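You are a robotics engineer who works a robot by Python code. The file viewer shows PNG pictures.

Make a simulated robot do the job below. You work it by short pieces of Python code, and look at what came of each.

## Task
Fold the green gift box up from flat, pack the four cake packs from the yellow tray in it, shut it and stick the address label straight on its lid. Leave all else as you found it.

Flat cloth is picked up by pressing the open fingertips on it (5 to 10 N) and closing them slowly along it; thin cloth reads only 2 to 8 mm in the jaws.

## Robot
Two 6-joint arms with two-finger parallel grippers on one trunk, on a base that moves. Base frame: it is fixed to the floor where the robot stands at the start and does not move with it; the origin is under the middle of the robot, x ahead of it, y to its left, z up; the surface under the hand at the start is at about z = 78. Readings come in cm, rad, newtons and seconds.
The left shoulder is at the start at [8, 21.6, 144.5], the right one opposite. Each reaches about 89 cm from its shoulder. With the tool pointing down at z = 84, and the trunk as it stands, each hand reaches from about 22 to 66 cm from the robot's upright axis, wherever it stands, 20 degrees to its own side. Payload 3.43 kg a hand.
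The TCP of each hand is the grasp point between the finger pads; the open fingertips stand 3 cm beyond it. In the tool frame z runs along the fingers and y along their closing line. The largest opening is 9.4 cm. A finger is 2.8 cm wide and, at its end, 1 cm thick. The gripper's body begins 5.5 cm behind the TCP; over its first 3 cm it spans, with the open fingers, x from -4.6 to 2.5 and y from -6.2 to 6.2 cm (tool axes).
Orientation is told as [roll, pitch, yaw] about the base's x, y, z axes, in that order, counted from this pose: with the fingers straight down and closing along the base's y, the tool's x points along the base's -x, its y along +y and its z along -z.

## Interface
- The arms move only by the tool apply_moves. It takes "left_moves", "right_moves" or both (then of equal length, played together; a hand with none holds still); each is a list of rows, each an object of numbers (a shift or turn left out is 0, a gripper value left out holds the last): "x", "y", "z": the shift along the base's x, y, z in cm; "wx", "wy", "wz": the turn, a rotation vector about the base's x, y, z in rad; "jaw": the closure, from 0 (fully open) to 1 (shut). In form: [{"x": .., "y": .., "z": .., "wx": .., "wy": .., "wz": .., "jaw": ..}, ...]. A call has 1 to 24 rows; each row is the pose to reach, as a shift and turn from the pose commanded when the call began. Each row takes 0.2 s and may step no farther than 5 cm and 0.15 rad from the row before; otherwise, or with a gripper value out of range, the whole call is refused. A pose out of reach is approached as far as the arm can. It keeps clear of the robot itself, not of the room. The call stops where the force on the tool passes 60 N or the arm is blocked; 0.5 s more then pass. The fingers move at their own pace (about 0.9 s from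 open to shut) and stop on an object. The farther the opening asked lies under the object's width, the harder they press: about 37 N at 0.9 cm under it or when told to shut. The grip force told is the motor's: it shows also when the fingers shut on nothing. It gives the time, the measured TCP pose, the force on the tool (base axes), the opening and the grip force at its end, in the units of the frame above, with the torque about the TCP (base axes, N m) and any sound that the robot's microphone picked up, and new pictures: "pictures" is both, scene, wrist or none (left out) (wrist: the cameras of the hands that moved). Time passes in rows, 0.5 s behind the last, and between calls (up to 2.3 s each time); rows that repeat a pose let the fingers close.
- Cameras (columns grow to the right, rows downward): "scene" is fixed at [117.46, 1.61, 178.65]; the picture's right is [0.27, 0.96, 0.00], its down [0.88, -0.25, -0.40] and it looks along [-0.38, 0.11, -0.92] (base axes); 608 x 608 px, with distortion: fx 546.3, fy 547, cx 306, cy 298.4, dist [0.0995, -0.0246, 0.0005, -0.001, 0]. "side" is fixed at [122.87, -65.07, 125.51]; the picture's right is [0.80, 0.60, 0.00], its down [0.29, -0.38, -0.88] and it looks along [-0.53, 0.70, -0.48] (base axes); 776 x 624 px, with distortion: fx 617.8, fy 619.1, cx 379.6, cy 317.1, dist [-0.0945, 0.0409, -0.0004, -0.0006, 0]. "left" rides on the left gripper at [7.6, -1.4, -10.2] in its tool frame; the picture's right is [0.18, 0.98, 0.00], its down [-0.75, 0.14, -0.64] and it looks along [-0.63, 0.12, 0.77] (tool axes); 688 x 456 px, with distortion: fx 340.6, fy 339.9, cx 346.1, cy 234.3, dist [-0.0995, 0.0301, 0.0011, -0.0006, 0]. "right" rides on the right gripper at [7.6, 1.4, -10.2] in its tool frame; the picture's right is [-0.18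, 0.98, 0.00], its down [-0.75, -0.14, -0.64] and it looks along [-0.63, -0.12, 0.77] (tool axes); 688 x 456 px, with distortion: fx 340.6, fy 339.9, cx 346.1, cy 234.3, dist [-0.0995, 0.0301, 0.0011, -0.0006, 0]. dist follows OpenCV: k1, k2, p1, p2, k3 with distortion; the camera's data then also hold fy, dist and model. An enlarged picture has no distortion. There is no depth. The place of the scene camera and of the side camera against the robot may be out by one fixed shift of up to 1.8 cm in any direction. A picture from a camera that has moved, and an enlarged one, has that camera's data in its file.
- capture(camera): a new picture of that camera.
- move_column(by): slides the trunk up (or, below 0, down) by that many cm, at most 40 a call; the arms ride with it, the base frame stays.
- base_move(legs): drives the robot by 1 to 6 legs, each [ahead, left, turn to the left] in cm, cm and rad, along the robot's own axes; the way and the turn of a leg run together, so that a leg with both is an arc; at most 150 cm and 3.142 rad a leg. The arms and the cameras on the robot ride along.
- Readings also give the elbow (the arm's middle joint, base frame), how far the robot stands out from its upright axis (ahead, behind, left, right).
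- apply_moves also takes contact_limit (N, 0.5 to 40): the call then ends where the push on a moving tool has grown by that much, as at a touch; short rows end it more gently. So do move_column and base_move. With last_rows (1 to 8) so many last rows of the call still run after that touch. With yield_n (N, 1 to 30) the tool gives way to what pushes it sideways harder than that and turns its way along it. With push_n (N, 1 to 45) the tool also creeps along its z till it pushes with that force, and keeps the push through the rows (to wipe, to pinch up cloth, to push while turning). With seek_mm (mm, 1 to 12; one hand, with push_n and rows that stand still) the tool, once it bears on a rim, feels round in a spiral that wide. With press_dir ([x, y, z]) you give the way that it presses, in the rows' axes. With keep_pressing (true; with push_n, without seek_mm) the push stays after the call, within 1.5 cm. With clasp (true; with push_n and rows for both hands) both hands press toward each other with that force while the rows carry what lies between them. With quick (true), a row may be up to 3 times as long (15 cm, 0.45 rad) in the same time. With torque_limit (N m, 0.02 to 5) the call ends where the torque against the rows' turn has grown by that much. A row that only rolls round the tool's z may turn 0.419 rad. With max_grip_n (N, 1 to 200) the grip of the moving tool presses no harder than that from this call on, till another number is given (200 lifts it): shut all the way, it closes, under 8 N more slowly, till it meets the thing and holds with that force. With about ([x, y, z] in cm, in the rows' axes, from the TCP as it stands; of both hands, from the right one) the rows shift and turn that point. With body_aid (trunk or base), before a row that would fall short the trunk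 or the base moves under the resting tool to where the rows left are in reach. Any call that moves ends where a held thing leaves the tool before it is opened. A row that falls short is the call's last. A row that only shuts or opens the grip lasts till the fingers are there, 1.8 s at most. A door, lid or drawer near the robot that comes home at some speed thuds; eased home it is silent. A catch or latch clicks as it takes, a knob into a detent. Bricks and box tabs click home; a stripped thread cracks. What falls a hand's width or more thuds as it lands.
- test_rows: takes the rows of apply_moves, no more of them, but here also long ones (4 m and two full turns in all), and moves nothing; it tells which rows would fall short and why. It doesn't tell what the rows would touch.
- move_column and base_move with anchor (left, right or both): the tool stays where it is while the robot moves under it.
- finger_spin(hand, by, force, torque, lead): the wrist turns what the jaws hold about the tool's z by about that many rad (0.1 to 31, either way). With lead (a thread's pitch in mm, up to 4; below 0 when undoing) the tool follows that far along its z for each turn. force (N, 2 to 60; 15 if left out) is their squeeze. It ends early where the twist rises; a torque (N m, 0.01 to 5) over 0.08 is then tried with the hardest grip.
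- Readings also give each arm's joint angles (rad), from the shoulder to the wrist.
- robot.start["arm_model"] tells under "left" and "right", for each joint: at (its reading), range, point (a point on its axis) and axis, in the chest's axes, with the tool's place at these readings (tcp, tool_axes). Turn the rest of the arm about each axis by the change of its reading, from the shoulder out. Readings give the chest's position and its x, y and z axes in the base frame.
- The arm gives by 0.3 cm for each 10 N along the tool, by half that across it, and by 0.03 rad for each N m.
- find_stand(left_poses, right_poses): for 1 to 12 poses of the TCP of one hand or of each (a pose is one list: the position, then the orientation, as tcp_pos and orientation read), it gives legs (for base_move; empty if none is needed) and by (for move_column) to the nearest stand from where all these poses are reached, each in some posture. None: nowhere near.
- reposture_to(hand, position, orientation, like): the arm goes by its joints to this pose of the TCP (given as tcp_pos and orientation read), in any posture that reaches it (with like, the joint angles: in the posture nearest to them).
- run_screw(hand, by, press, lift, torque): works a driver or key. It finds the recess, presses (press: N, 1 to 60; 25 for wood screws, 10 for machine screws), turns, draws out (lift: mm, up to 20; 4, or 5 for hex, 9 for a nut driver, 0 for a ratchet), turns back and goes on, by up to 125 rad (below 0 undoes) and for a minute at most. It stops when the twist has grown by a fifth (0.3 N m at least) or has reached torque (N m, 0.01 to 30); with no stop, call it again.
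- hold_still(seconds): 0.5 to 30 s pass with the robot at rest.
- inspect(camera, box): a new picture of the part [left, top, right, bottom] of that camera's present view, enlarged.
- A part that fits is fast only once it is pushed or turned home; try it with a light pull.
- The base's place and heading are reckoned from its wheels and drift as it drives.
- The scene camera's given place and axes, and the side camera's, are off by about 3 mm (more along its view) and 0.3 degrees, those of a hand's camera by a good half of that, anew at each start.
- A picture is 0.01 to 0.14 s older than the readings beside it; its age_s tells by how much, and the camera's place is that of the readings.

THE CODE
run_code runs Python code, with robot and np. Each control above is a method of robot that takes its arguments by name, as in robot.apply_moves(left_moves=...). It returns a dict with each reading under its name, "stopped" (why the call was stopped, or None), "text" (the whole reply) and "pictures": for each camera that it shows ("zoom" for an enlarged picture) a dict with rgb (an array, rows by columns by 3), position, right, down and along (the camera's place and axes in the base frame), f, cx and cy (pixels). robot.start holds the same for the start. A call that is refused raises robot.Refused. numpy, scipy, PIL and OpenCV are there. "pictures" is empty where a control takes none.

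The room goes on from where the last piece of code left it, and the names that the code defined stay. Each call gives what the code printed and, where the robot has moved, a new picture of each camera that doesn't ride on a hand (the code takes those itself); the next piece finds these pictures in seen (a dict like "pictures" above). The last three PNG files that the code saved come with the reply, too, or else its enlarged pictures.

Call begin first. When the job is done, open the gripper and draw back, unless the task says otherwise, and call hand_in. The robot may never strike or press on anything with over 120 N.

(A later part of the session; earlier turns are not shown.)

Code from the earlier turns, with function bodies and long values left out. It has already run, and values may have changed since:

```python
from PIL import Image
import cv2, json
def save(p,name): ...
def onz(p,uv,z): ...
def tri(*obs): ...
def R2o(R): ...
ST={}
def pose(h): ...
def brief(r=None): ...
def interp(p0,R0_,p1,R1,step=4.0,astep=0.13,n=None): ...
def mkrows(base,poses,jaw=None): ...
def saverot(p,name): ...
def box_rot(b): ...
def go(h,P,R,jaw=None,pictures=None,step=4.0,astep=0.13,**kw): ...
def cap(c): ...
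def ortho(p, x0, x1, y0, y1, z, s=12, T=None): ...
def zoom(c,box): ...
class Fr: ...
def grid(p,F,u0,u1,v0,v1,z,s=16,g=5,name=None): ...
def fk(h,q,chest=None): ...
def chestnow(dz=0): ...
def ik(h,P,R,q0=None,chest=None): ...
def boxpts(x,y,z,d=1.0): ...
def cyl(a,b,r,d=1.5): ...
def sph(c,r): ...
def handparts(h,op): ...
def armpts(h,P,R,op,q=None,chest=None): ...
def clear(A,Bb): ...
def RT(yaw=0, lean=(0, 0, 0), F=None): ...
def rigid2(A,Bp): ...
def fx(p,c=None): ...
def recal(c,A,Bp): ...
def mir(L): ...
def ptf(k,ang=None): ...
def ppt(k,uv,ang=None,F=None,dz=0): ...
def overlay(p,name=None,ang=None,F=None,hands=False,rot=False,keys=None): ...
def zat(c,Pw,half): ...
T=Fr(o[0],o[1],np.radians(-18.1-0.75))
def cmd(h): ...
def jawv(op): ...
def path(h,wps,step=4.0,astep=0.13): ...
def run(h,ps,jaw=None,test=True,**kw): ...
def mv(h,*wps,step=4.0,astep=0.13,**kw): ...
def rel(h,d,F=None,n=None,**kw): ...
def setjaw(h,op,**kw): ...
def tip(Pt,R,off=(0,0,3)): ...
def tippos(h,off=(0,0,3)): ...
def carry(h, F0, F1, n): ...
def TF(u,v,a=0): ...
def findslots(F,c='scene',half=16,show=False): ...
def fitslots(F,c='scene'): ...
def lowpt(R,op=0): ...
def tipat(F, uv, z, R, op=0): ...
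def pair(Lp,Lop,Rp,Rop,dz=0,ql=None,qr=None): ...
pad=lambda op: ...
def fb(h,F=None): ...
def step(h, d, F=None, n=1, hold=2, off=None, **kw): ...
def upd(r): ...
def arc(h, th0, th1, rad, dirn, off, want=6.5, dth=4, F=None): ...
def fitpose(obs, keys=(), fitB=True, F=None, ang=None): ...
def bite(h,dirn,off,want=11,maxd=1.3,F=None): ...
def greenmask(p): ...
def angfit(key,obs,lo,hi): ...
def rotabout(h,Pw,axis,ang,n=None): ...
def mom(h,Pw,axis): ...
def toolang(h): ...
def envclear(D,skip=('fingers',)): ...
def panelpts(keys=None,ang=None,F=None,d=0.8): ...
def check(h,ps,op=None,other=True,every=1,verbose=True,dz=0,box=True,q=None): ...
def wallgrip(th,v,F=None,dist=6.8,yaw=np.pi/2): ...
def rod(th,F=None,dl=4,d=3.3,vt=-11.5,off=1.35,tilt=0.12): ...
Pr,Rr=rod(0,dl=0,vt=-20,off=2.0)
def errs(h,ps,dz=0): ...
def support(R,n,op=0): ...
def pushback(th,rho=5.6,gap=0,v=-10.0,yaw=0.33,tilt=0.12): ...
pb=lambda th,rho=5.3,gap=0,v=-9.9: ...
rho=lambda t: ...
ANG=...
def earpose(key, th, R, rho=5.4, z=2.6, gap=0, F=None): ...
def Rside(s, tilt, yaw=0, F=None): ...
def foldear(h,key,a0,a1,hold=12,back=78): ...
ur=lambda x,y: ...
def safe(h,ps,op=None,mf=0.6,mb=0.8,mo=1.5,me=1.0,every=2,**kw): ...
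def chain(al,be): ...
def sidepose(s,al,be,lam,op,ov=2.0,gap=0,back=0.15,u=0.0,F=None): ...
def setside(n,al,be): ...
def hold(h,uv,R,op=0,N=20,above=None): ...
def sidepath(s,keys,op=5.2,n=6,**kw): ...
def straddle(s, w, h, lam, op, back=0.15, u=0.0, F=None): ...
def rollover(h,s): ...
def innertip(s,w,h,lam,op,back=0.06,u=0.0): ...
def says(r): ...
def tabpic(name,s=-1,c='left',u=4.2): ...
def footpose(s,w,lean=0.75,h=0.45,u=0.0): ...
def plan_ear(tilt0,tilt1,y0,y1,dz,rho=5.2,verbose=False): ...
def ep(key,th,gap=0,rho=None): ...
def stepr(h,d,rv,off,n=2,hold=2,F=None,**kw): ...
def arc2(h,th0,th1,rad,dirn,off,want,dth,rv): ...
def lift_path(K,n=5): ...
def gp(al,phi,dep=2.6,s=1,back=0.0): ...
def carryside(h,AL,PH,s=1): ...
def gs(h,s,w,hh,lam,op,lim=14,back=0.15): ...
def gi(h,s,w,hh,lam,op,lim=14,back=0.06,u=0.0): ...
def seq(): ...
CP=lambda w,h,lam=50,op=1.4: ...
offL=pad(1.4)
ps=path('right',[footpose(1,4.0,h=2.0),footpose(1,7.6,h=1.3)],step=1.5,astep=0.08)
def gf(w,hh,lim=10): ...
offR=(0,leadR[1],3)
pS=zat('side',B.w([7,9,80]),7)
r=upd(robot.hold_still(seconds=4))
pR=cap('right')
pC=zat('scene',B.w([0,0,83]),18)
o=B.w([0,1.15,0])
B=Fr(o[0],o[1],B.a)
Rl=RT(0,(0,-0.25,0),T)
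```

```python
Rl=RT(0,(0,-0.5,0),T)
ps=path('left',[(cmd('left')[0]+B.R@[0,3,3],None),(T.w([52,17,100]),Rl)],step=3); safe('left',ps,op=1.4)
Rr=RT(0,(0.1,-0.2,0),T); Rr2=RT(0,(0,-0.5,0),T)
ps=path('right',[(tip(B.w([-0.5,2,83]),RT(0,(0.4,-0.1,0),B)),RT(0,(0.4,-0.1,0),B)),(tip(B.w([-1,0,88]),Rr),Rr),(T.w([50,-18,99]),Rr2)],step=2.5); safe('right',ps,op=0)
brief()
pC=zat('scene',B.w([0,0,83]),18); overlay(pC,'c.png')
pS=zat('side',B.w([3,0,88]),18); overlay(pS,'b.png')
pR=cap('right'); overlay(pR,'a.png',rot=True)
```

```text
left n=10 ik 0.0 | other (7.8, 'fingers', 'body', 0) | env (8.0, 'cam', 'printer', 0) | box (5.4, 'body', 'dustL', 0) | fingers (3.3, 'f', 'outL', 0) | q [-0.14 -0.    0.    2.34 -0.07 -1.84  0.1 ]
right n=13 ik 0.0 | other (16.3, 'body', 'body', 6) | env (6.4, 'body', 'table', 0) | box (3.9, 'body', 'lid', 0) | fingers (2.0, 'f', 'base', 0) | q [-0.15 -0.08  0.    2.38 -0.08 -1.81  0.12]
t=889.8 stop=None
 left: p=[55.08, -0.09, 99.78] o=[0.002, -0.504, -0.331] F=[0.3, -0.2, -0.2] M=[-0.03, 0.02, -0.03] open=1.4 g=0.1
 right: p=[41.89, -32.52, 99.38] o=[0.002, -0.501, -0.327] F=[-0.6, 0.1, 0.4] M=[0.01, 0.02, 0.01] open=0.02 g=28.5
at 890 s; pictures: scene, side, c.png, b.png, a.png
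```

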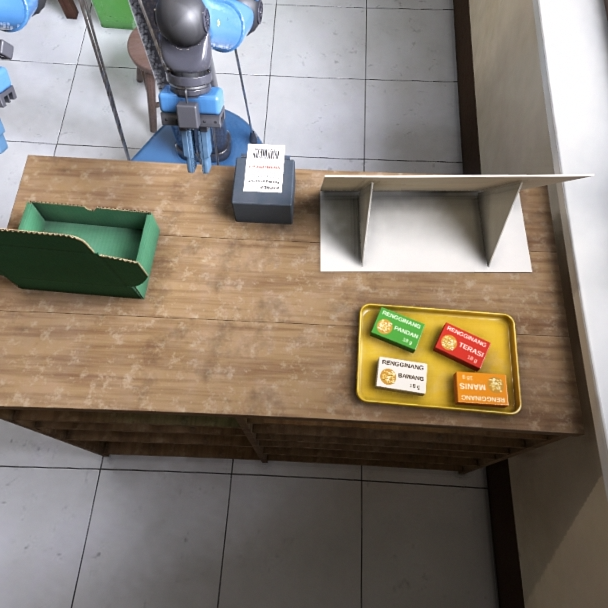

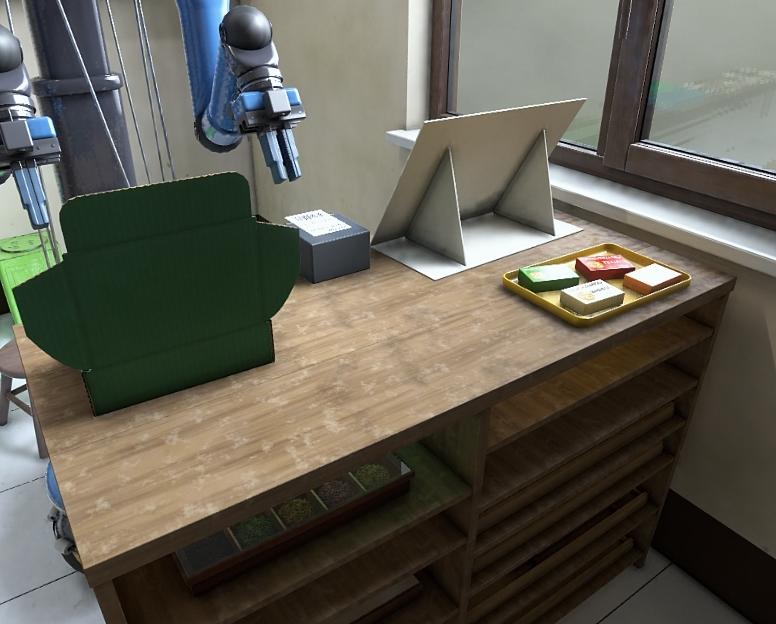

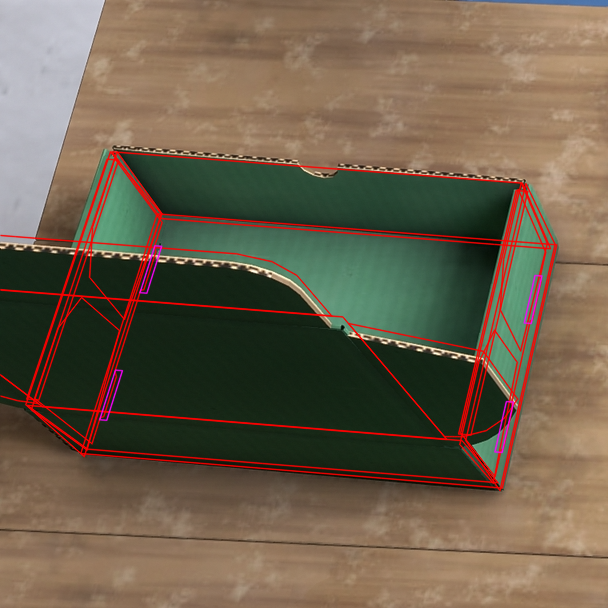

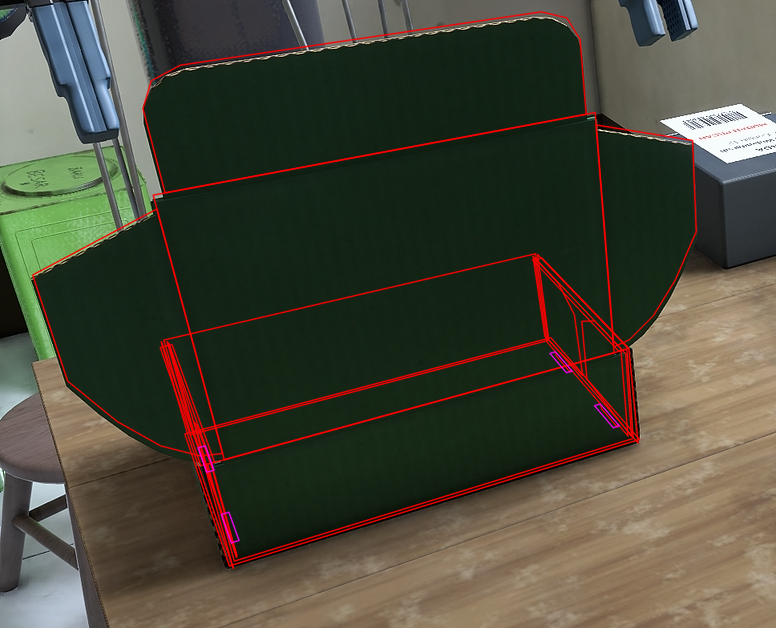

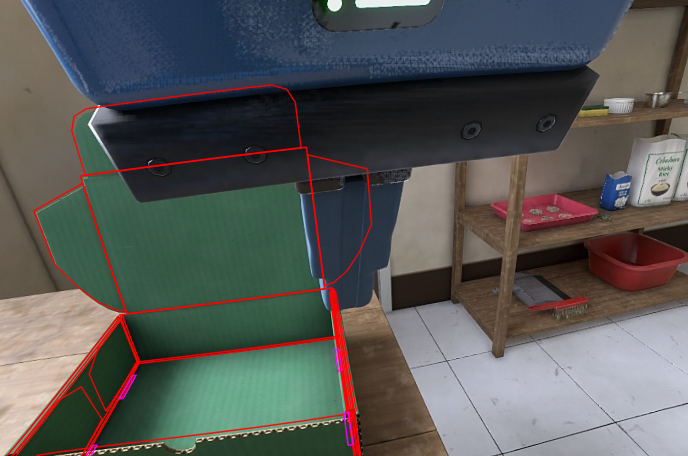

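```python
ANG['back']=85; ANG['front']=88
SV=[cap('right'),cap('left')]
def look(h,P,R):
    ps=path(h,[(P,R)],step=4); safe(h,ps+[ps[-1]]*2,op=None); p=cap(h); SV.append(p); return p
p1=look('right',T.w([42,-42,105]),RT(-0.7,np.array([-np.sin(0.7),-np.cos(0.7),0])*0.55,T)); saverot(p1,'a.png')
p2=look('right',T.w([20,-62,105]),RT(-1.4,np.array([-np.sin(1.4),-np.cos(1.4),0])*0.5,T)); saverot(p2,'b.png')
print(ST['right_joint angles'])
```

```text
right n=9 ik 0.05 | other (27.1, 'body', 'body', 0) | env (24.5, 'elbow', 'table', 6) | box (21.2, 'body', 'front', 0) | fingers (13.2, 'f', 'front', 0) | q [ 0.58 -0.03  0.    2.56 -0.07 -1.98  0.08]
right n=10 ik 0.27 | other (33.4, 'elbow', 'elbow', 0) | env (24.8, 'elbow', 'table', 0) | box (33.5, 'body', 'outR', 0) | fingers (33.8, 'f', 'outR', 0) | q [ 1.42  0.14  0.    2.37  0.01 -2.01 -0.01]
[0.1, 0.3, 0.1, 0.1, 0.1, 0.2, 0.1, 0.0, 0.0, 0.0]
Traceback (most recent call last):
  File "code134", line 6, in <module>
    p2=look('right',T.w([20,-62,105]),RT(-1.4,np.array([-np.sin(1.4),-np.cos(1.4),0])*0.5,T)); saverot(p2,'b.png')
  File "code134", line 4, in look
    ps=path(h,[(P,R)],step=4); safe(h,ps+[ps[-1]]*2,op=None); p=cap(h); SV.append(p); return p
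                               ~~~~^^^^^^^^^^^^^^^^^^^^^^^^^
  File "code61", line 6, in safe
    print(errs(h,ps)); raise RuntimeError('plan not clear')
                       ^^^^^^^^^^^^^^^^^^^^^^^^^^^^^^^^^^^^
RuntimeError: plan not clear
at 892 s; pictures: scene, side, a.png
```

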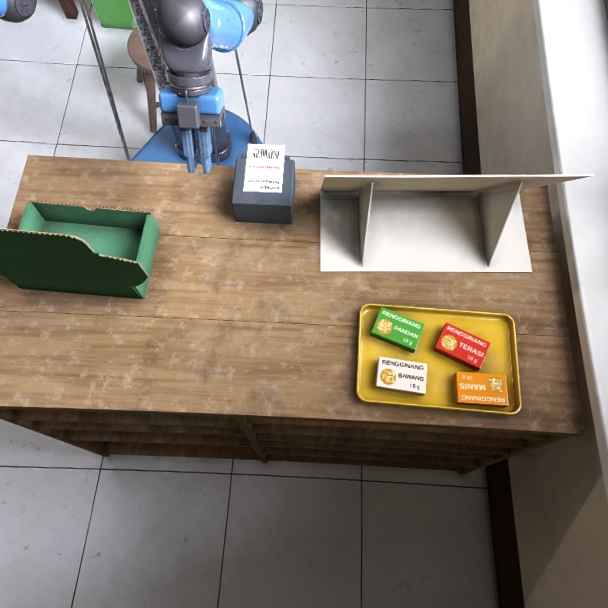

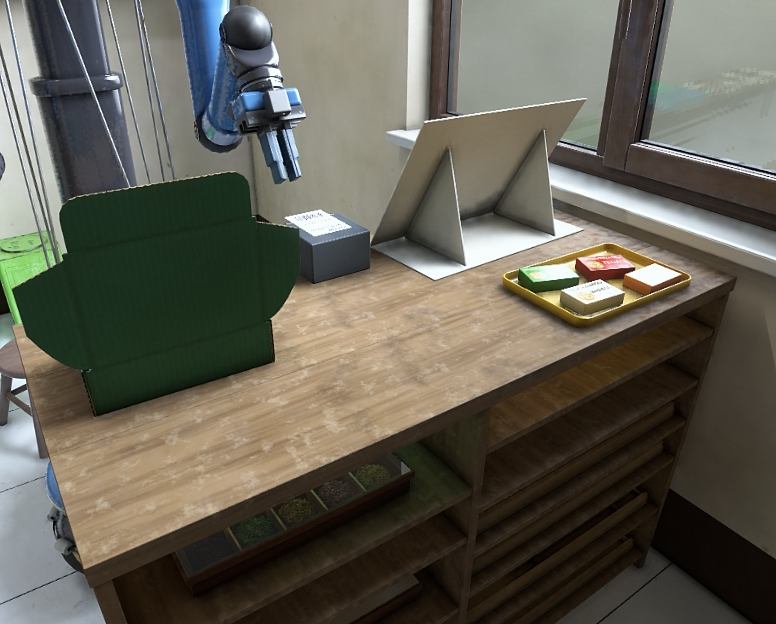

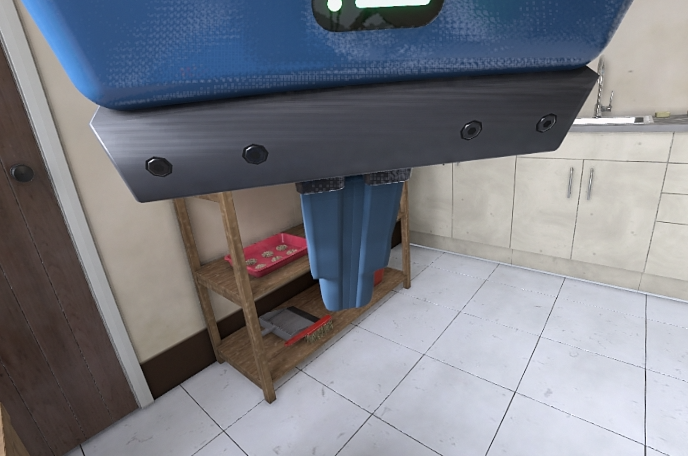

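```python
def Ry(y,l): return RT(y,np.array([np.sin(y),-np.cos(y),0])*l,T)
ps=path('right',[(T.w([44,-50,98]),Ry(-0.7,0.4)),(T.w([22,-66,92]),Ry(-1.35,0.1))]); print(errs('right',ps))
r=safe('right',ps+[ps[-1]]*2); p2=cap('right'); SV.append(p2); saverot(p2,'a.png')
ps=path('right',[(T.w([0,-68,92]),Ry(-2.2,0.1))]); print(errs('right',ps))
r=safe('right',ps+[ps[-1]]*2); p3=cap('right'); SV.append(p3); saverot(p3,'b.png')
print(ST['right_joint angles'])
```

```text
[0.0, 0.0, 0.0, 0.0, 0.0, 0.0, 0.0, 0.0, 0.0, 0.0]
right n=12 ik 0.0 | other (34.1, 'elbow', 'elbow', 0) | env (23.2, 'elbow', 'table', 2) | box (31.0, 'body', 'outR', 0) | fingers (31.5, 'f', 'outR', 0) | q [ 1.39  0.26  0.    1.8   0.   -1.96 -0.03]
[0.0, 0.0, 0.0, 0.0, 0.0, 0.0, 0.0]
right n=9 ik 0.0 | other (44.2, 'elbow', 'elbow', 0) | env (28.1, 'elbow', 'table', 0) | box (39.2, 'elbow', 'outR', 0) | fingers (57.5, 'f', 'outR', 0) | q [ 1.85  0.34  0.    1.68 -0.04 -1.92  0.34]
[1.854, 0.339, 0.0, 1.681, -0.035, -1.918, 0.34]
at 897 s; pictures: scene, side, a.png, b.png
```

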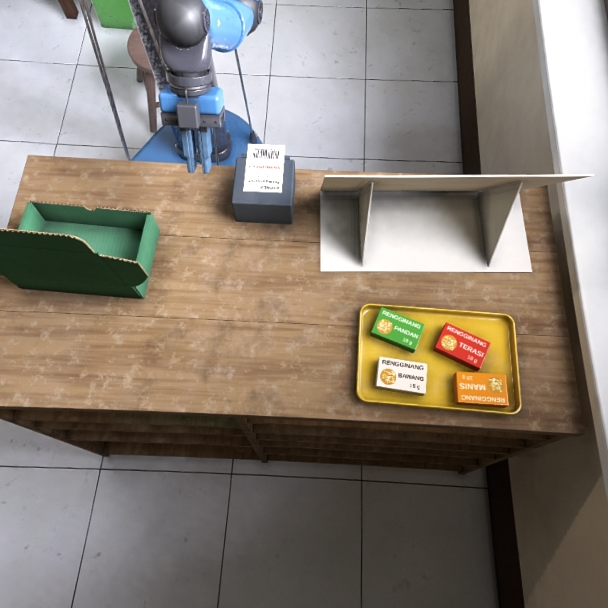

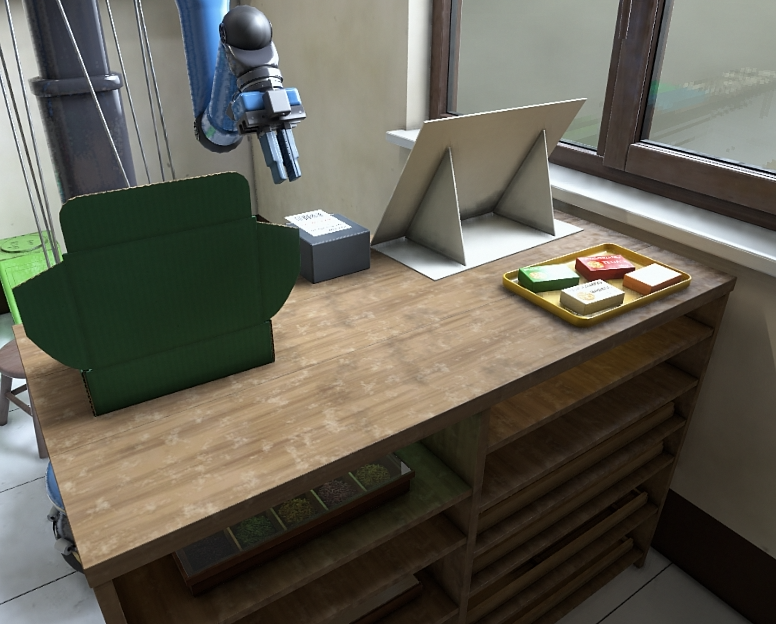

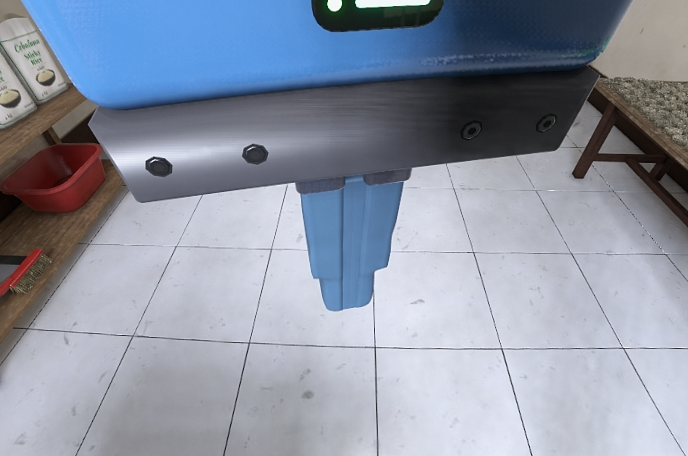

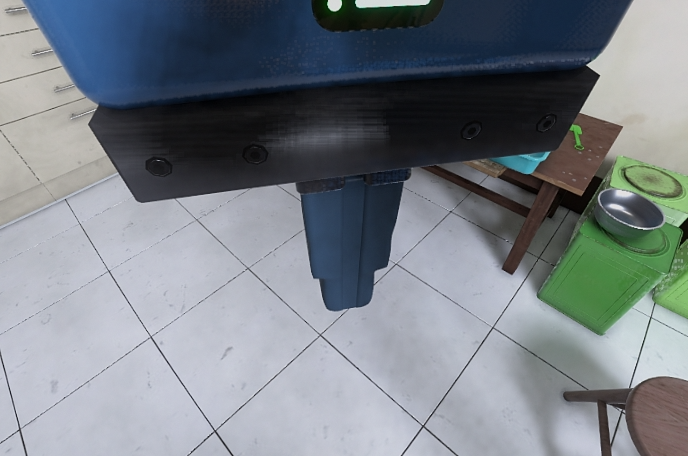

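```python
def floormap(pics,name,u0=-120,u1=220,v0=-220,v1=120,s=2.6):
    acc=None
    for p in pics:
        q=dict(p); im=np.asarray(p['rgb']).copy()
        if im.shape[1]==688:
            m_=np.ones(im.shape[:2],bool); m_[250:,:]=False; m_[140:,275:395]=False; im[~m_]=0
        q['rgb']=im; o=ortho(q,u0,u1,v0,v1,0,s,T.w)
        if acc is None: acc=o.copy()
        else:
            k=o.min(2)>3; acc[k]=o[k]
    for u in np.arange(np.ceil(u0/20)*20,u1,20):
        y=int((u1-u)*s); cv2.putText(acc,f'{u:g}',(2,y+4),0,0.4,(255,255,0),1)
        for v in np.arange(np.ceil(v0/20)*20,v1,20): cv2.drawMarker(acc,(int((v1-v)*s),y),(255,0,0),cv2.MARKER_CROSS,5,1)
    for v in np.arange(np.ceil(v0/20)*20,v1,20): cv2.putText(acc,f'{v:g}',(int((v1-v)*s)-10,12),0,0.4,(255,255,0),1)
    cv2.rectangle(acc,(int((v1-86)*s),int((u1-92.4)*s)),(int((v1+24.3)*s),int((u1-37.6)*s)),(0,255,255),1)
    Image.fromarray(acc).save(name)
floormap([fx(seen['scene']),SV[0],SV[2],SV[3],SV[4]],'m.png')
rp=lambda p,x,y:T.l(onz(p,(687-x,455-y),0))
print('shelf leg',rp(SV[2],270,402),'shelf back',rp(SV[2],220,362),'door frame',rp(SV[2],143,407),'door',rp(SV[2],60,455),'far leg',rp(SV[2],407,288),'cabinet',rp(SV[2],600,283))
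print('stool leg',rp(SV[4],566,396),'tin',rp(SV[4],600,335),'bench leg',rp(SV[4],508,272))
print({k:v for k,v in ST.items() if not k.startswith(('left','right'))})
```

```text
shelf leg [[130.2  -85.15   0.  ]] shelf back [[169.13 -85.32   0.  ]] door frame [[171.64 -49.27   0.  ]] door [[174.12 -19.72   0.  ]] far leg [[ 129.61 -191.07    0.  ]] cabinet [[  34.8  -251.17    0.  ]]
stool leg [[-58.47 -37.63   0.  ]] tin [[-85.35 -35.66   0.  ]] bench leg [[-89.5  -69.96   0.  ]]
{'stopped': None, 'time_s': 896.8, 'trunk travel left (down, up)': [-68.0, 16.0], 'robot x, y, heading': [5.46, -1.77, -0.327], 'stands out': [49.1, 40.4, 35.6, 71.6], 'chest position': [5.71, -1.88, 134.94], 'chest axes': [[0.9488, -0.316, -0.0005], [0.316, 0.9488, 0.0], [0.0005, -0.0001, 1.0]], 'arm_model': {'left': {'at': [0.06807, 0.23353, 0.0, 1.77954, 0.0, -2.0101, -0.06807], 'range': [[-1.8675, 1.8675], [-1.15192, 2.16421], [0.0, 0.0], [0.03491, 2.56563], [-2.86234, 2.86234], [-2.00713, 2.00713], [-3.00197, 3.00197]], 'point': [[7.96, 21.56, 10.21], [7.96, 21.56, 0.02], [10.47, 21.73, -10.55], [19.93, 22.38, -34.38], [30.67, 23.11, -33.37], [50.14, 24.44, -24.12], [50.16, 24.44, -31.12]], 'axis': [[-0.0003, 0.0, 1.0], [0.0681, -0.9977, 0.0], [0.0, 0.0, 0.0], [0.0681, -0.9977, 0.0], [-0.9016, -0.0615, -0.4282], [0.0681, -0.9977, 0.0], [-0.0032, -0.0003, 1.0]], 'slides': [False, False, False, False, False, False, False], 'tcp': [50.21, 24.44, -44.62], 'tool_axes': [[-1.0, 0.0, -0.0032], [0.0, 1.0, 0.0003], [0.0032, 0.0003, -1.0]]}, 'right': {'at': [0.02147, 0.49899, 0.0, 1.42541, -0.00035, -1.9244, -0.02234], 'range': [[-1.8675, 1.8675], [-1.15192, 2.16421], [0.0, 0.0], [0.03491, 2.56563], [-2.86234, 2.86234], [-2.00713, 2.00713], [-3.00197, 3.00197]], 'point': [[7.96, -21.56, 10.21], [7.96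, -21.56, 0.02], [13.17, -21.68, -9.52], [28.56, -22.01, -30.03], [39.37, -22.24, -29.98], [59.62, -22.68, -22.49], [59.62, -22.68, -29.49]], 'axis': [[0.0003, 0.0, -1.0], [-0.0215, -0.9998, 0.0], [0.0, 0.0, 0.0], [-0.0215, -0.9998, 0.0], [0.9378, -0.0202, 0.3465], [-0.0217, -0.9998, 0.0003], [0.0002, -0.0003, -1.0]], 'slides': [False, False, False, False, False, False, False], 'tcp': [59.63, -22.68, -42.99], 'tool_axes': [[-1.0, -0.0007, -0.0002], [-0.0007, 1.0, -0.0003], [0.0002, -0.0003, -1.0]]}}, 'stopped in row 8 (left hand)': "the force on the tool changed by as much as was asked; the commanded pose now lies on the row's line, as far along as the tool got", 'stopped in row 5 (left hand)': "the force on the tool changed by as much as was asked; the commanded pose now lies on the row's line, as far along as the tool got", 'stopped in row 6 (right hand)': "the force on the tool changed by as much as was asked; the commanded pose now lies on the row's line, as far along as the tool got", 'stopped in row 8 (right hand)': "the force on the tool changed by as much as was asked; the commanded pose now lies on the row's line, as far along as the tool got", 'stopped in row 4 (right hand)': "the force on the tool changed by as much as was asked; the commanded pose now lies on the row's line, as far along as the tool got", 'stopped in row 3 (right hand)': "the force on the tool changed by as much as was asked; the commanded pose now lies on the row's line, as far along as the tool got", 'stopped in row 6 (left hand)': "the force on the tool changed by as much as was asked; the commanded pose now lies on the row's line, as far along as the tool got", 'stopped in row 3 (left hand)': 'the held thing left the tool; the commanded pose is now the measured one', 'stops so far': '1, the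 hardest at 72 N', 'heard': 'click, click', 'stopped in row 4 (left hand)': 'the held thing left the tool; the commanded pose is now the measured one'}
at 897 s; pictures: m.png
```

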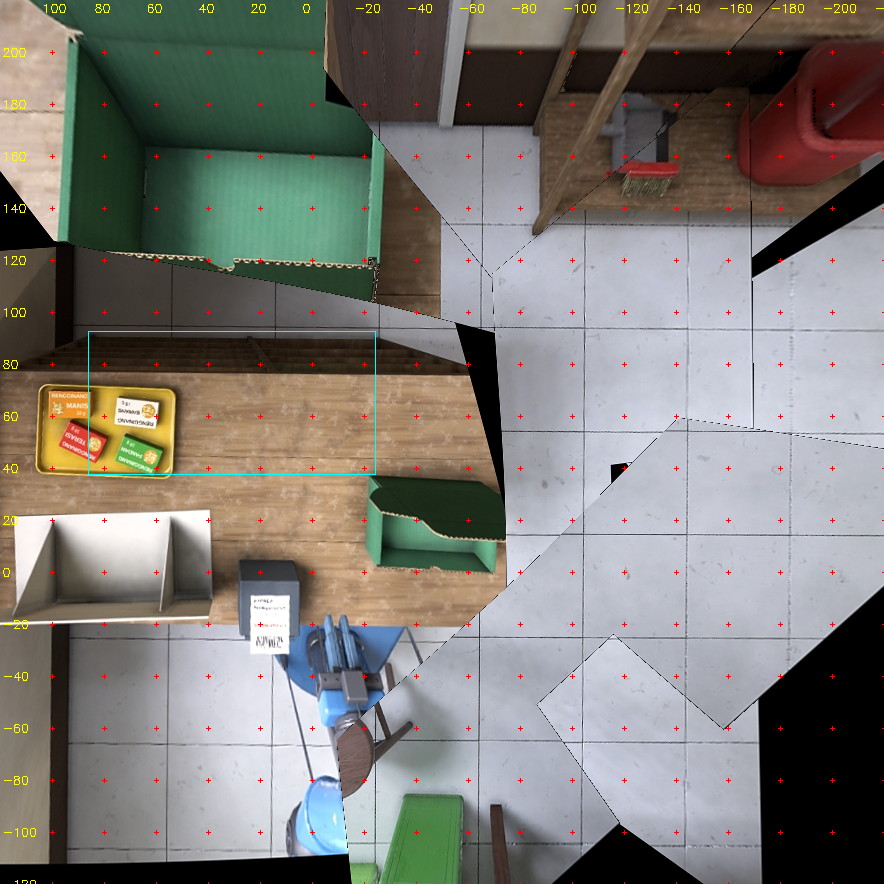

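```python
sc,sd=fx(seen['scene']),fx(seen['side'])
print('top near end',T.l(tri((sc,(325,176)),(sd,(427,120)))[0] if isinstance(tri((sc,(325,176)),(sd,(427,120))),tuple) else tri((sc,(325,176)),(sd,(427,120)))))
print('top far end',tri((sc,(592,176)),(sd,(586,98))))
pT=zat('scene',T.w([79,60,80]),20); save(pT,'a.png')
pU=zat('side',T.w([79,60,80]),15); save(pU,'b.png')
grid(pT,T,64,96,40,80,81,s=20,name='c.png');
```

```text
top near end [ 58.99  38.87 104.71]
top far end (array([ 80.98,  58.03, 104.44]), np.float64(0.2589080933078903))
at 897 s; pictures: a.png, b.png, c.png
```

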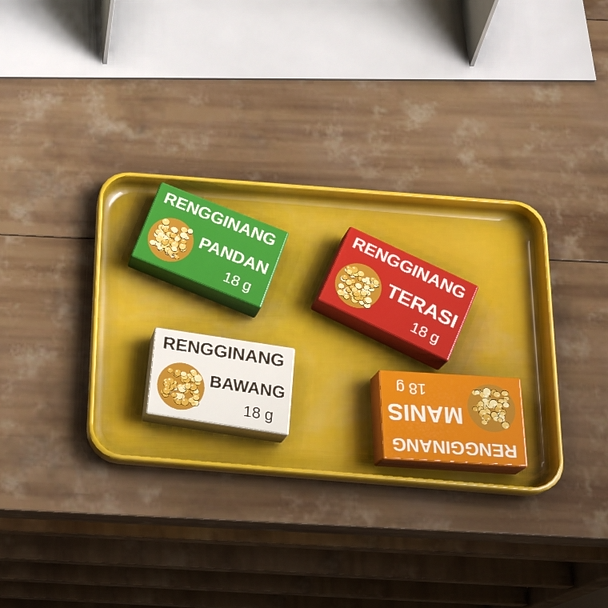

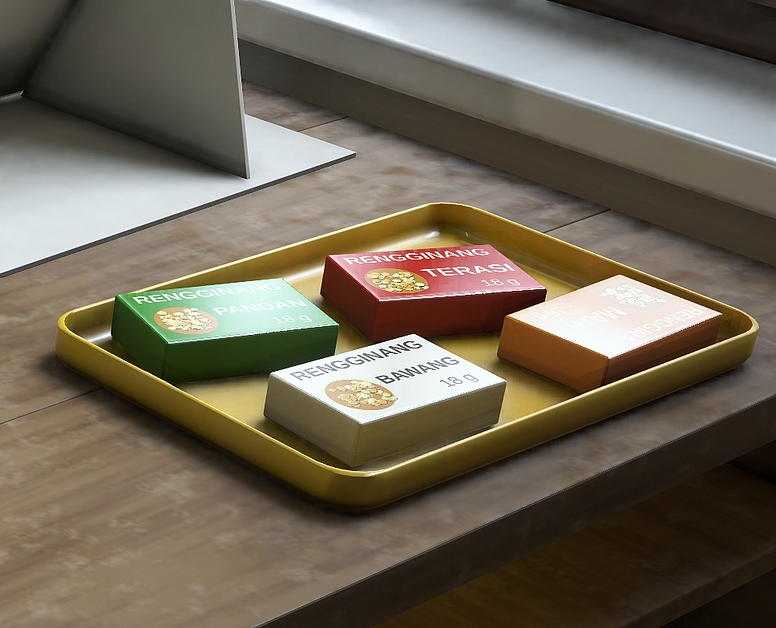

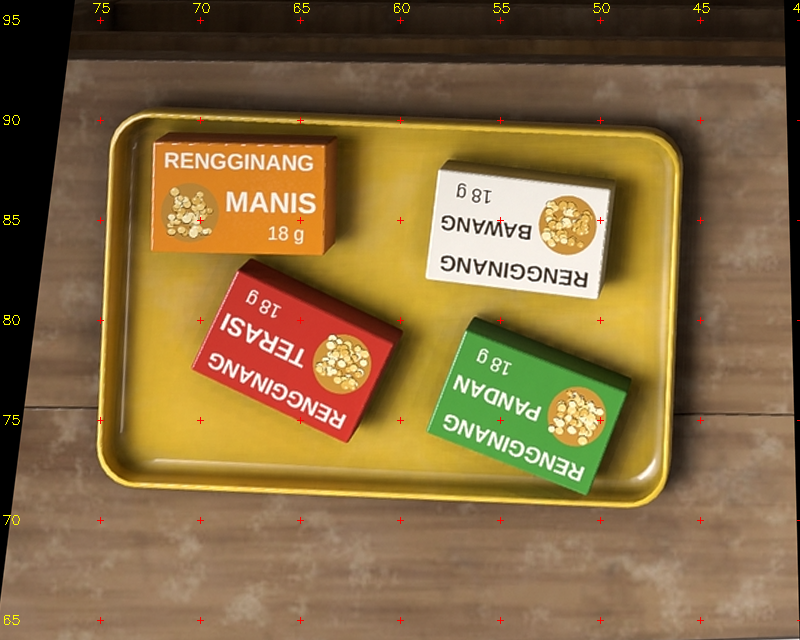

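```python
ps=path('right',[(T.w([16,-66,90]),Ry(-1.3,0.0)),(T.w([18,-68,88]),Ry(0,0.0)),(T.w([18,-68,88]),Ry(1.5,-0.1))],astep=0.14); print(errs('right',ps))
r=safe('right',ps+[ps[-1]]*2); p4=cap('right'); saverot(p4,'a.png'); print(ST['right_joint angles'])
grid(p4,T,-50,50,-50,50,14,s=7,g=10,name='b.png');
```

```text
[0.0, 0.0, 0.0, 0.0, 0.0, 0.0, 0.0, 0.0, 0.0, 0.0, 0.0, 0.0, 0.0, 0.0, 0.0, 0.0, 0.0, 0.0, 0.0, 0.0, 0.0, 0.0, 0.0, 0.0, 0.0, 0.0, 0.0, 0.0]
right n=30 ik 0.0 | other (44.7, 'elbow', 'elbow', 28) | env (28.5, 'elbow', 'table', 26) | box (39.5, 'elbow', 'outR', 28) | fingers (59.0, 'f', 'outR', 6) | q [ 1.48  0.26  0.    1.66 -0.02 -1.82 -2.97]
Traceback (most recent call last):
  File "code138", line 2, in <module>
    r=safe('right',ps+[ps[-1]]*2); p4=cap('right'); saverot(p4,'a.png'); print(ST['right_joint angles'])
  File "code61", line 8, in safe
    return run(h,ps,**kw)
  File "code16", line 31, in run
    if 'every row is in reach' not in t: raise RuntimeError(t)
                                         ^^^^^^^^^^^^^^^^^^^^^
RuntimeError: right hand would fall short: row 24 (row 24: joint 6 at its end (1 is at the shoulder); short by 0.1 cm and 0.838 rad; another posture of the arm reaches the last pose; with body_aid the robot looks for a place from which the rows are in reach)
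at 897 s; pictures: scene, side
```

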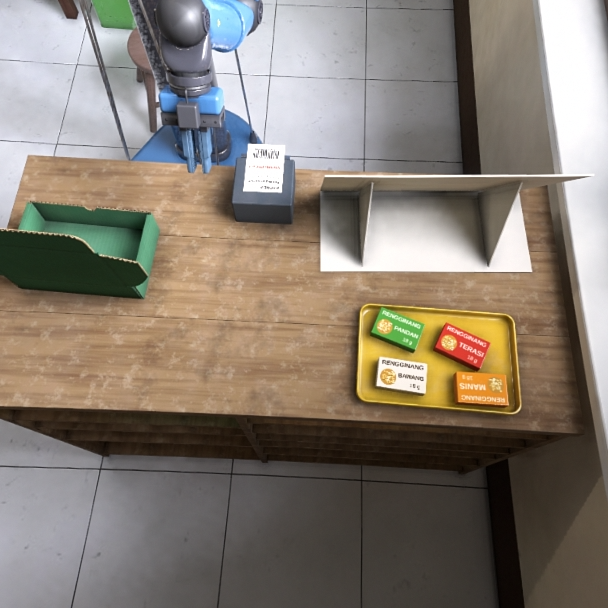

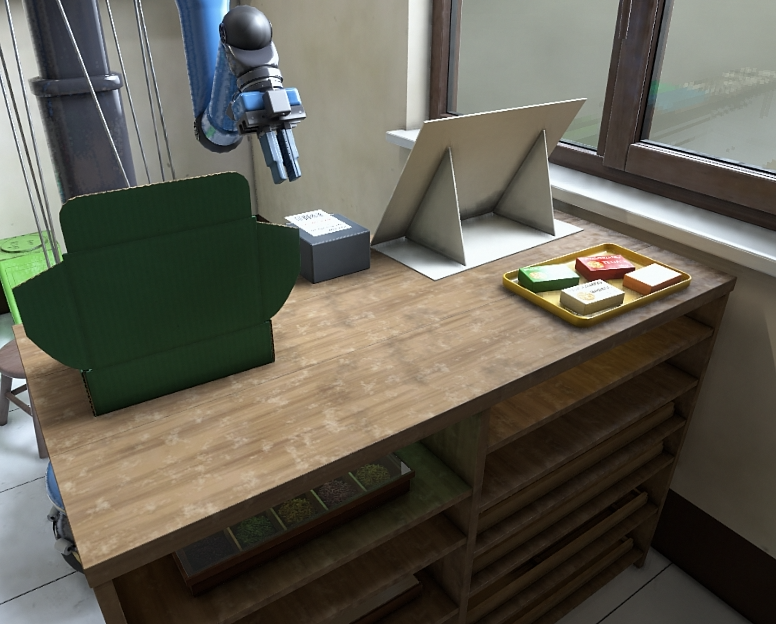

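```python
ps=path('right',[(T.w([16,-66,90]),Ry(-1.3,0.0)),(T.w([18,-68,88]),Ry(-0.3,0.0))],astep=0.14); r=safe('right',ps)
ps=path('right',[(T.w([18,-68,88]),Ry(1.45,-0.1))],astep=0.14)
r=safe('right',ps+[ps[-1]]*2); p4=cap('right'); saverot(p4,'a.png'); print(ST['right_joint angles'])
grid(p4,T,-50,50,-50,50,14,s=7,g=10,name='b.png');
```

```text
right n=15 ik 0.0 | other (45.2, 'elbow', 'elbow', 6) | env (29.1, 'elbow', 'table', 6) | box (40.3, 'elbow', 'outR', 6) | fingers (59.0, 'f', 'outR', 6) | q [ 1.48  0.32  0.    1.59  0.   -1.9  -1.18]
right n=15 ik 0.0 | other (44.7, 'elbow', 'elbow', 12) | env (28.5, 'elbow', 'table', 12) | box (39.5, 'elbow', 'outR', 12) | fingers (59.3, 'f', 'outR', 12) | q [ 1.47  0.26  0.    1.66 -0.02 -1.83 -2.92]
[1.475, 0.26, 0.0, 1.662, -0.021, -1.822, -2.92]
at 903 s; pictures: scene, side, a.png, b.png
```

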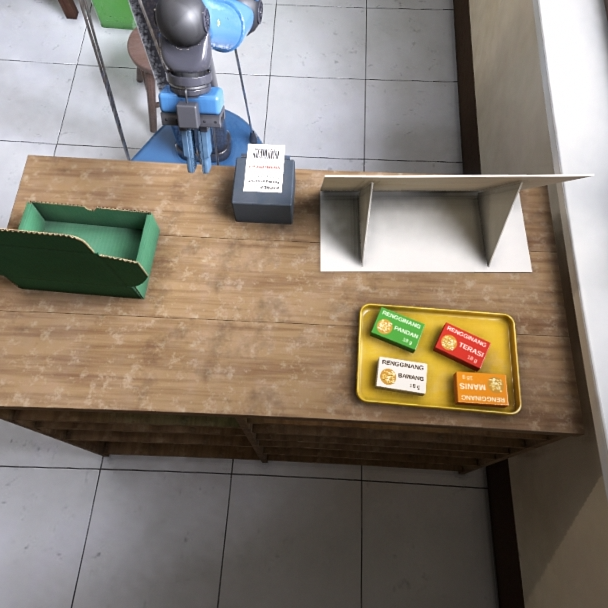

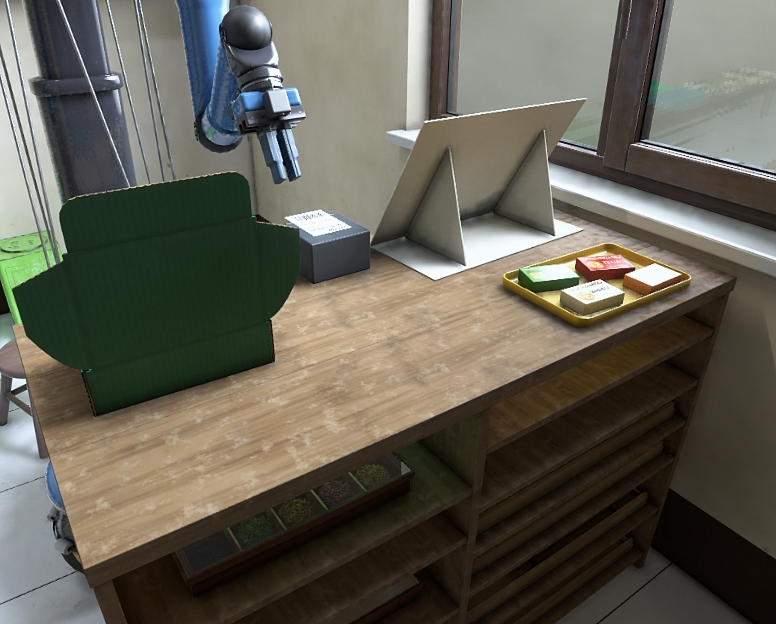

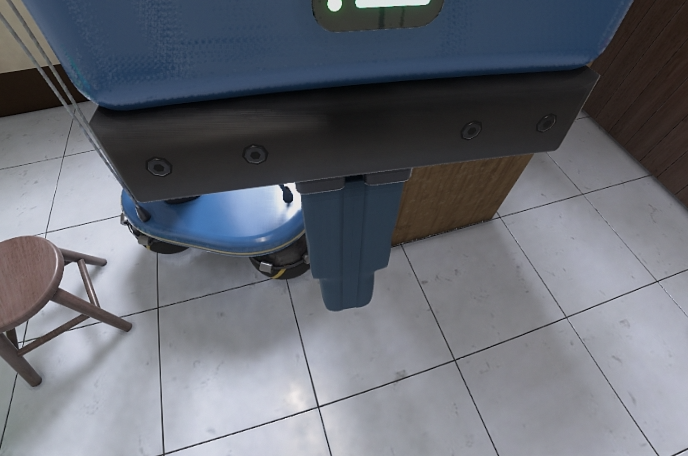

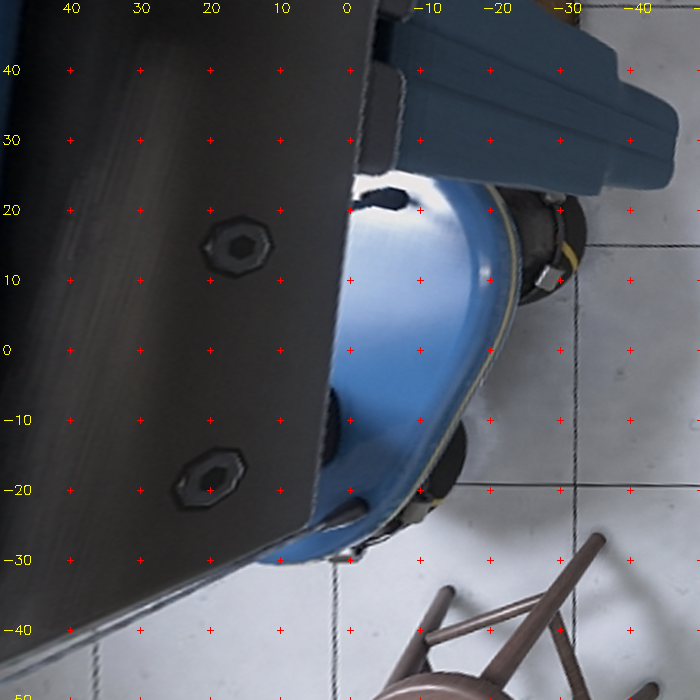

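```python
for n,xy in dict(st1=(130,330),st2=(105,264),st3=(36,385),tabFR=(495,219),tabNR=(392,246),wall=(688,212),wall2=(590,115)).items(): print(n,rp(p4,*xy))
def seg(a,b,d=2): a=np.array(a,float);b=np.array(b,float); return np.linspace(a,b,int(np.linalg.norm(b-a)/d)+2)
def rect(u0,u1,v0,v1): return np.r_[seg((u0,v0),(u1,v0)),seg((u1,v0),(u1,v1)),seg((u1,v1),(u0,v1)),seg((u0,v1),(u0,v0))]
OBS={'table':rect(37.6,92.4,-24.3,86),'shelf':rect(128,172,-193,-83),'wall':seg((169,-85),(169,92)),'left':seg((-120,88),(172,88)),'stool':rect(-68,-34,-42,-8),'tins':rect(-120,-85,-75,-10)}
def foot(u,v,a):
    C=np.array([[np.cos(a+k),np.sin(a+k)] for k in (np.pi/3,np.pi,-np.pi/3)])*20.5+[u,v]
    return np.r_[seg(C[0],C[1]),seg(C[1],C[2]),seg(C[2],C[0])]
def bclear(u,v,a):
    Fp=foot(u,v,a); return min((round(float(np.linalg.norm(Fp[:,None]-o[None],axis=2).min()-12.8),1),n) for n,o in OBS.items())
def legclear(wps):
    out=[]
    for a,b in zip(wps[:-1],wps[1:]):
        out.append(min(bclear(*(np.array(a)*(1-t)+np.array(b)*t)) for t in np.linspace(0,1,25)))
    return out
# best heading in the gap
g=np.array([110.2,-53.6])
for a in np.arange(0,2*np.pi/3,0.15):
    best=max((bclear(*(g+np.array([0.518,-0.855])*s),a)[0],s) for s in np.arange(-8,8.1,1)); print(round(a,2),best,end=' | ')
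```

```text
st1 [[-33.38 -30.07   0.  ]]
st2 [[-42.13  -4.73   0.  ]]
st3 [[-59.05 -38.89   0.  ]]
tabFR [[ 92.23 -26.2    0.  ]]
tabNR [[ 51.61 -25.5    0.  ]]
wall [[172.02 -46.84   0.  ]]
wall2 [[174.5   13.89   0.  ]]
0.0 (6.1, np.float64(-5.0)) | 0.15 (6.0, np.float64(-5.0)) | 0.3 (6.1, np.float64(-4.0)) | 0.45 (6.3, np.float64(-2.0)) | 0.6 (6.6, np.float64(1.0)) | 0.75 (6.1, np.float64(3.0)) | 0.9 (5.9, np.float64(5.0)) | 1.05 (6.0, np.float64(5.0)) | 1.2 (6.1, np.float64(5.0)) | 1.35 (6.1, np.float64(4.0)) | 1.5 (6.3, np.float64(2.0)) | 1.65 (6.6, np.float64(-1.0)) | 1.8 (6.2, np.float64(-3.0)) | 1.95 (5.9, np.float64(-5.0)) |
at 903 s; pictures: none, as the robot has not moved
```

```python
def RF():
    x,y,a=ST['robot x, y, heading']; return Fr(x,y,a)
def rpose():
    F=RF(); l=T.l(F.o); return np.array([l[0],l[1],F.a-T.a])
ps=path('right',[(T.w([18,-68,88]),Ry(-0.2,0.0))],astep=0.14); r=safe('right',ps)
ps=path('right',[(T.w([30,-55,94]),Ry(-0.3,0.3)),(T.w([46,-21,97]),Ry(0,0.5))],astep=0.14); r=safe('right',ps)
ps=path('left',[(T.w([46,19.5,97]),Ry(0,0.5))]); r=safe('left',ps)
r=upd(robot.move_column(by=14)); brief(r); print(ST['stands out'],ST['chest position'],rpose())
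W=[rpose(),(9,-12,0),(9,-60,0),(20,-85,0),(20,-85,-np.pi),(80,-68,-np.pi),(98,-64,-np.pi),(112.7,-57.5,-np.pi),(122,-40,-np.pi),(122,30,-np.pi),(120,48,-np.pi)]
print(legclear(W))
```

```text
right n=12 ik 0.0 | other (44.9, 'elbow', 'elbow', 0) | env (28.5, 'elbow', 'table', 0) | box (39.6, 'elbow', 'outR', 0) | fingers (59.2, 'f', 'outR', 8) | q [ 1.48  0.32  0.    1.59 -0.   -1.9  -1.28]
right n=15 ik 0.0 | other (27.4, 'body', 'body', 14) | env (22.1, 'cam', 'table', 14) | box (19.8, 'body', 'front', 14) | fingers (11.5, 'f', 'front', 14) | q [-0.05 -0.24  0.    2.46 -0.03 -1.72  0.04]
Traceback (most recent call last):
  File "code141", line 6, in <module>
    ps=path('right',[(T.w([30,-55,94]),Ry(-0.3,0.3)),(T.w([46,-21,97]),Ry(0,0.5))],astep=0.14); r=safe('right',ps)
                                                                                                  ~~~~^^^^^^^^^^^^
  File "code61", line 8, in safe
    return run(h,ps,**kw)
  File "code16", line 31, in run
    if 'every row is in reach' not in t: raise RuntimeError(t)
                                         ^^^^^^^^^^^^^^^^^^^^^
RuntimeError: right hand would fall short: row 10, 11, 12, 13, 14, 15 (row 10: the arm would meet the robot's body; short by 3.1 cm and 0.035 rad; another posture of the arm reaches the last pose; with body_aid the robot looks for a place from which the rows are in reach)
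at 906 s; pictures: scene, side
```

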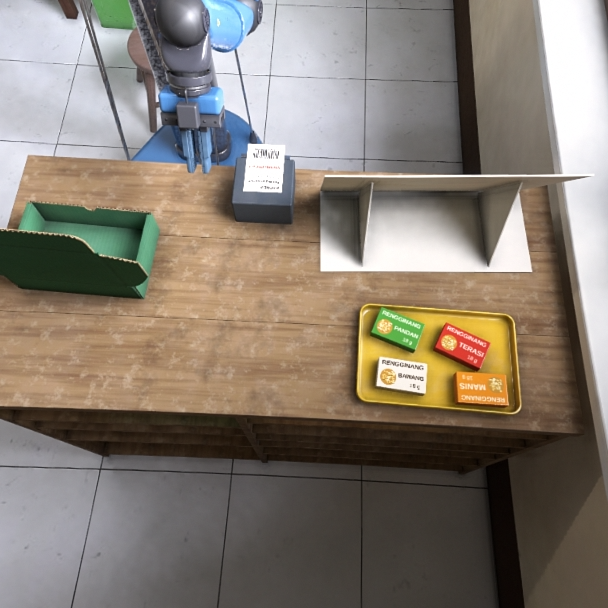

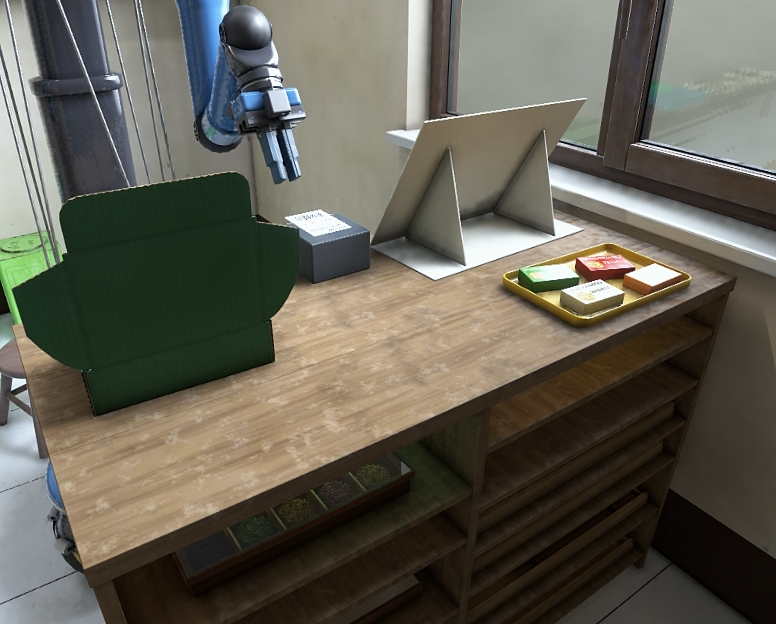

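```python
ps=path('right',[(T.w([40,-55,94]),Ry(-0.3,0.25)),(T.w([50.5,-21,99]),Ry(0,0.48))],astep=0.14); r=safe('right',ps)
ps=path('left',[(T.w([50.5,19.5,99]),Ry(0,0.48))]); r=safe('left',ps)
r=upd(robot.move_column(by=15)); brief(r); print(ST['stands out'],ST['chest position'],rpose())
W=[rpose(),(9,-12,0),(9,-60,0),(20,-85,0),(20,-85,-np.pi),(80,-68,-np.pi),(98,-64,-np.pi),(112.7,-57.5,-np.pi),(122,-40,-np.pi),(122,30,-np.pi),(120,48,-np.pi)]
print(legclear(W))
```

```text
right n=16 ik 0.0 | other (27.3, 'body', 'body', 15) | env (23.6, 'body', 'table', 12) | box (19.5, 'body', 'front', 15) | fingers (11.5, 'f', 'front', 15) | q [-0.04 -0.06  0.    2.37 -0.02 -1.83  0.03]
left n=1 ik 0.0 | other (29.7, 'body', 'body', 0) | env (8.2, 'fingers', 'printer', 0) | box (22.0, 'body', 'outL', 0) | fingers (17.1, 'f', 'outL', 0) | q [-0.06 -0.05  0.    2.36 -0.02 -1.83  0.04]
t=913.0 stop=None
 left: p=[54.82, 2.68, 114.08] o=[0.0, -0.479, -0.326] F=[-0.1, 0.3, 0.2] M=[-0.02, -0.03, -0.02] open=1.4 g=0.2
 right: p=[41.57, -35.43, 113.85] o=[0.004, -0.478, -0.326] F=[-0.8, 0.4, 0.8] M=[0.0, -0.01, -0.02] open=0.02 g=28.8
 # stops so far: 1, the hardest at 72 N
[47.9, 40.3, 35.6, 35.5] [5.77, -1.91, 149.64] [ 5.27 -0.66  0.  ]
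[(5.6, 'table'), (5.6, 'table'), (12.9, 'table'), (29.9, 'table'), (13.2, 'table'), (8.4, 'shelf'), (5.4, 'table'), (3.3, 'table'), (6.6, 'table'), (4.6, 'table')]
at 913 s; pictures: scene, side
```

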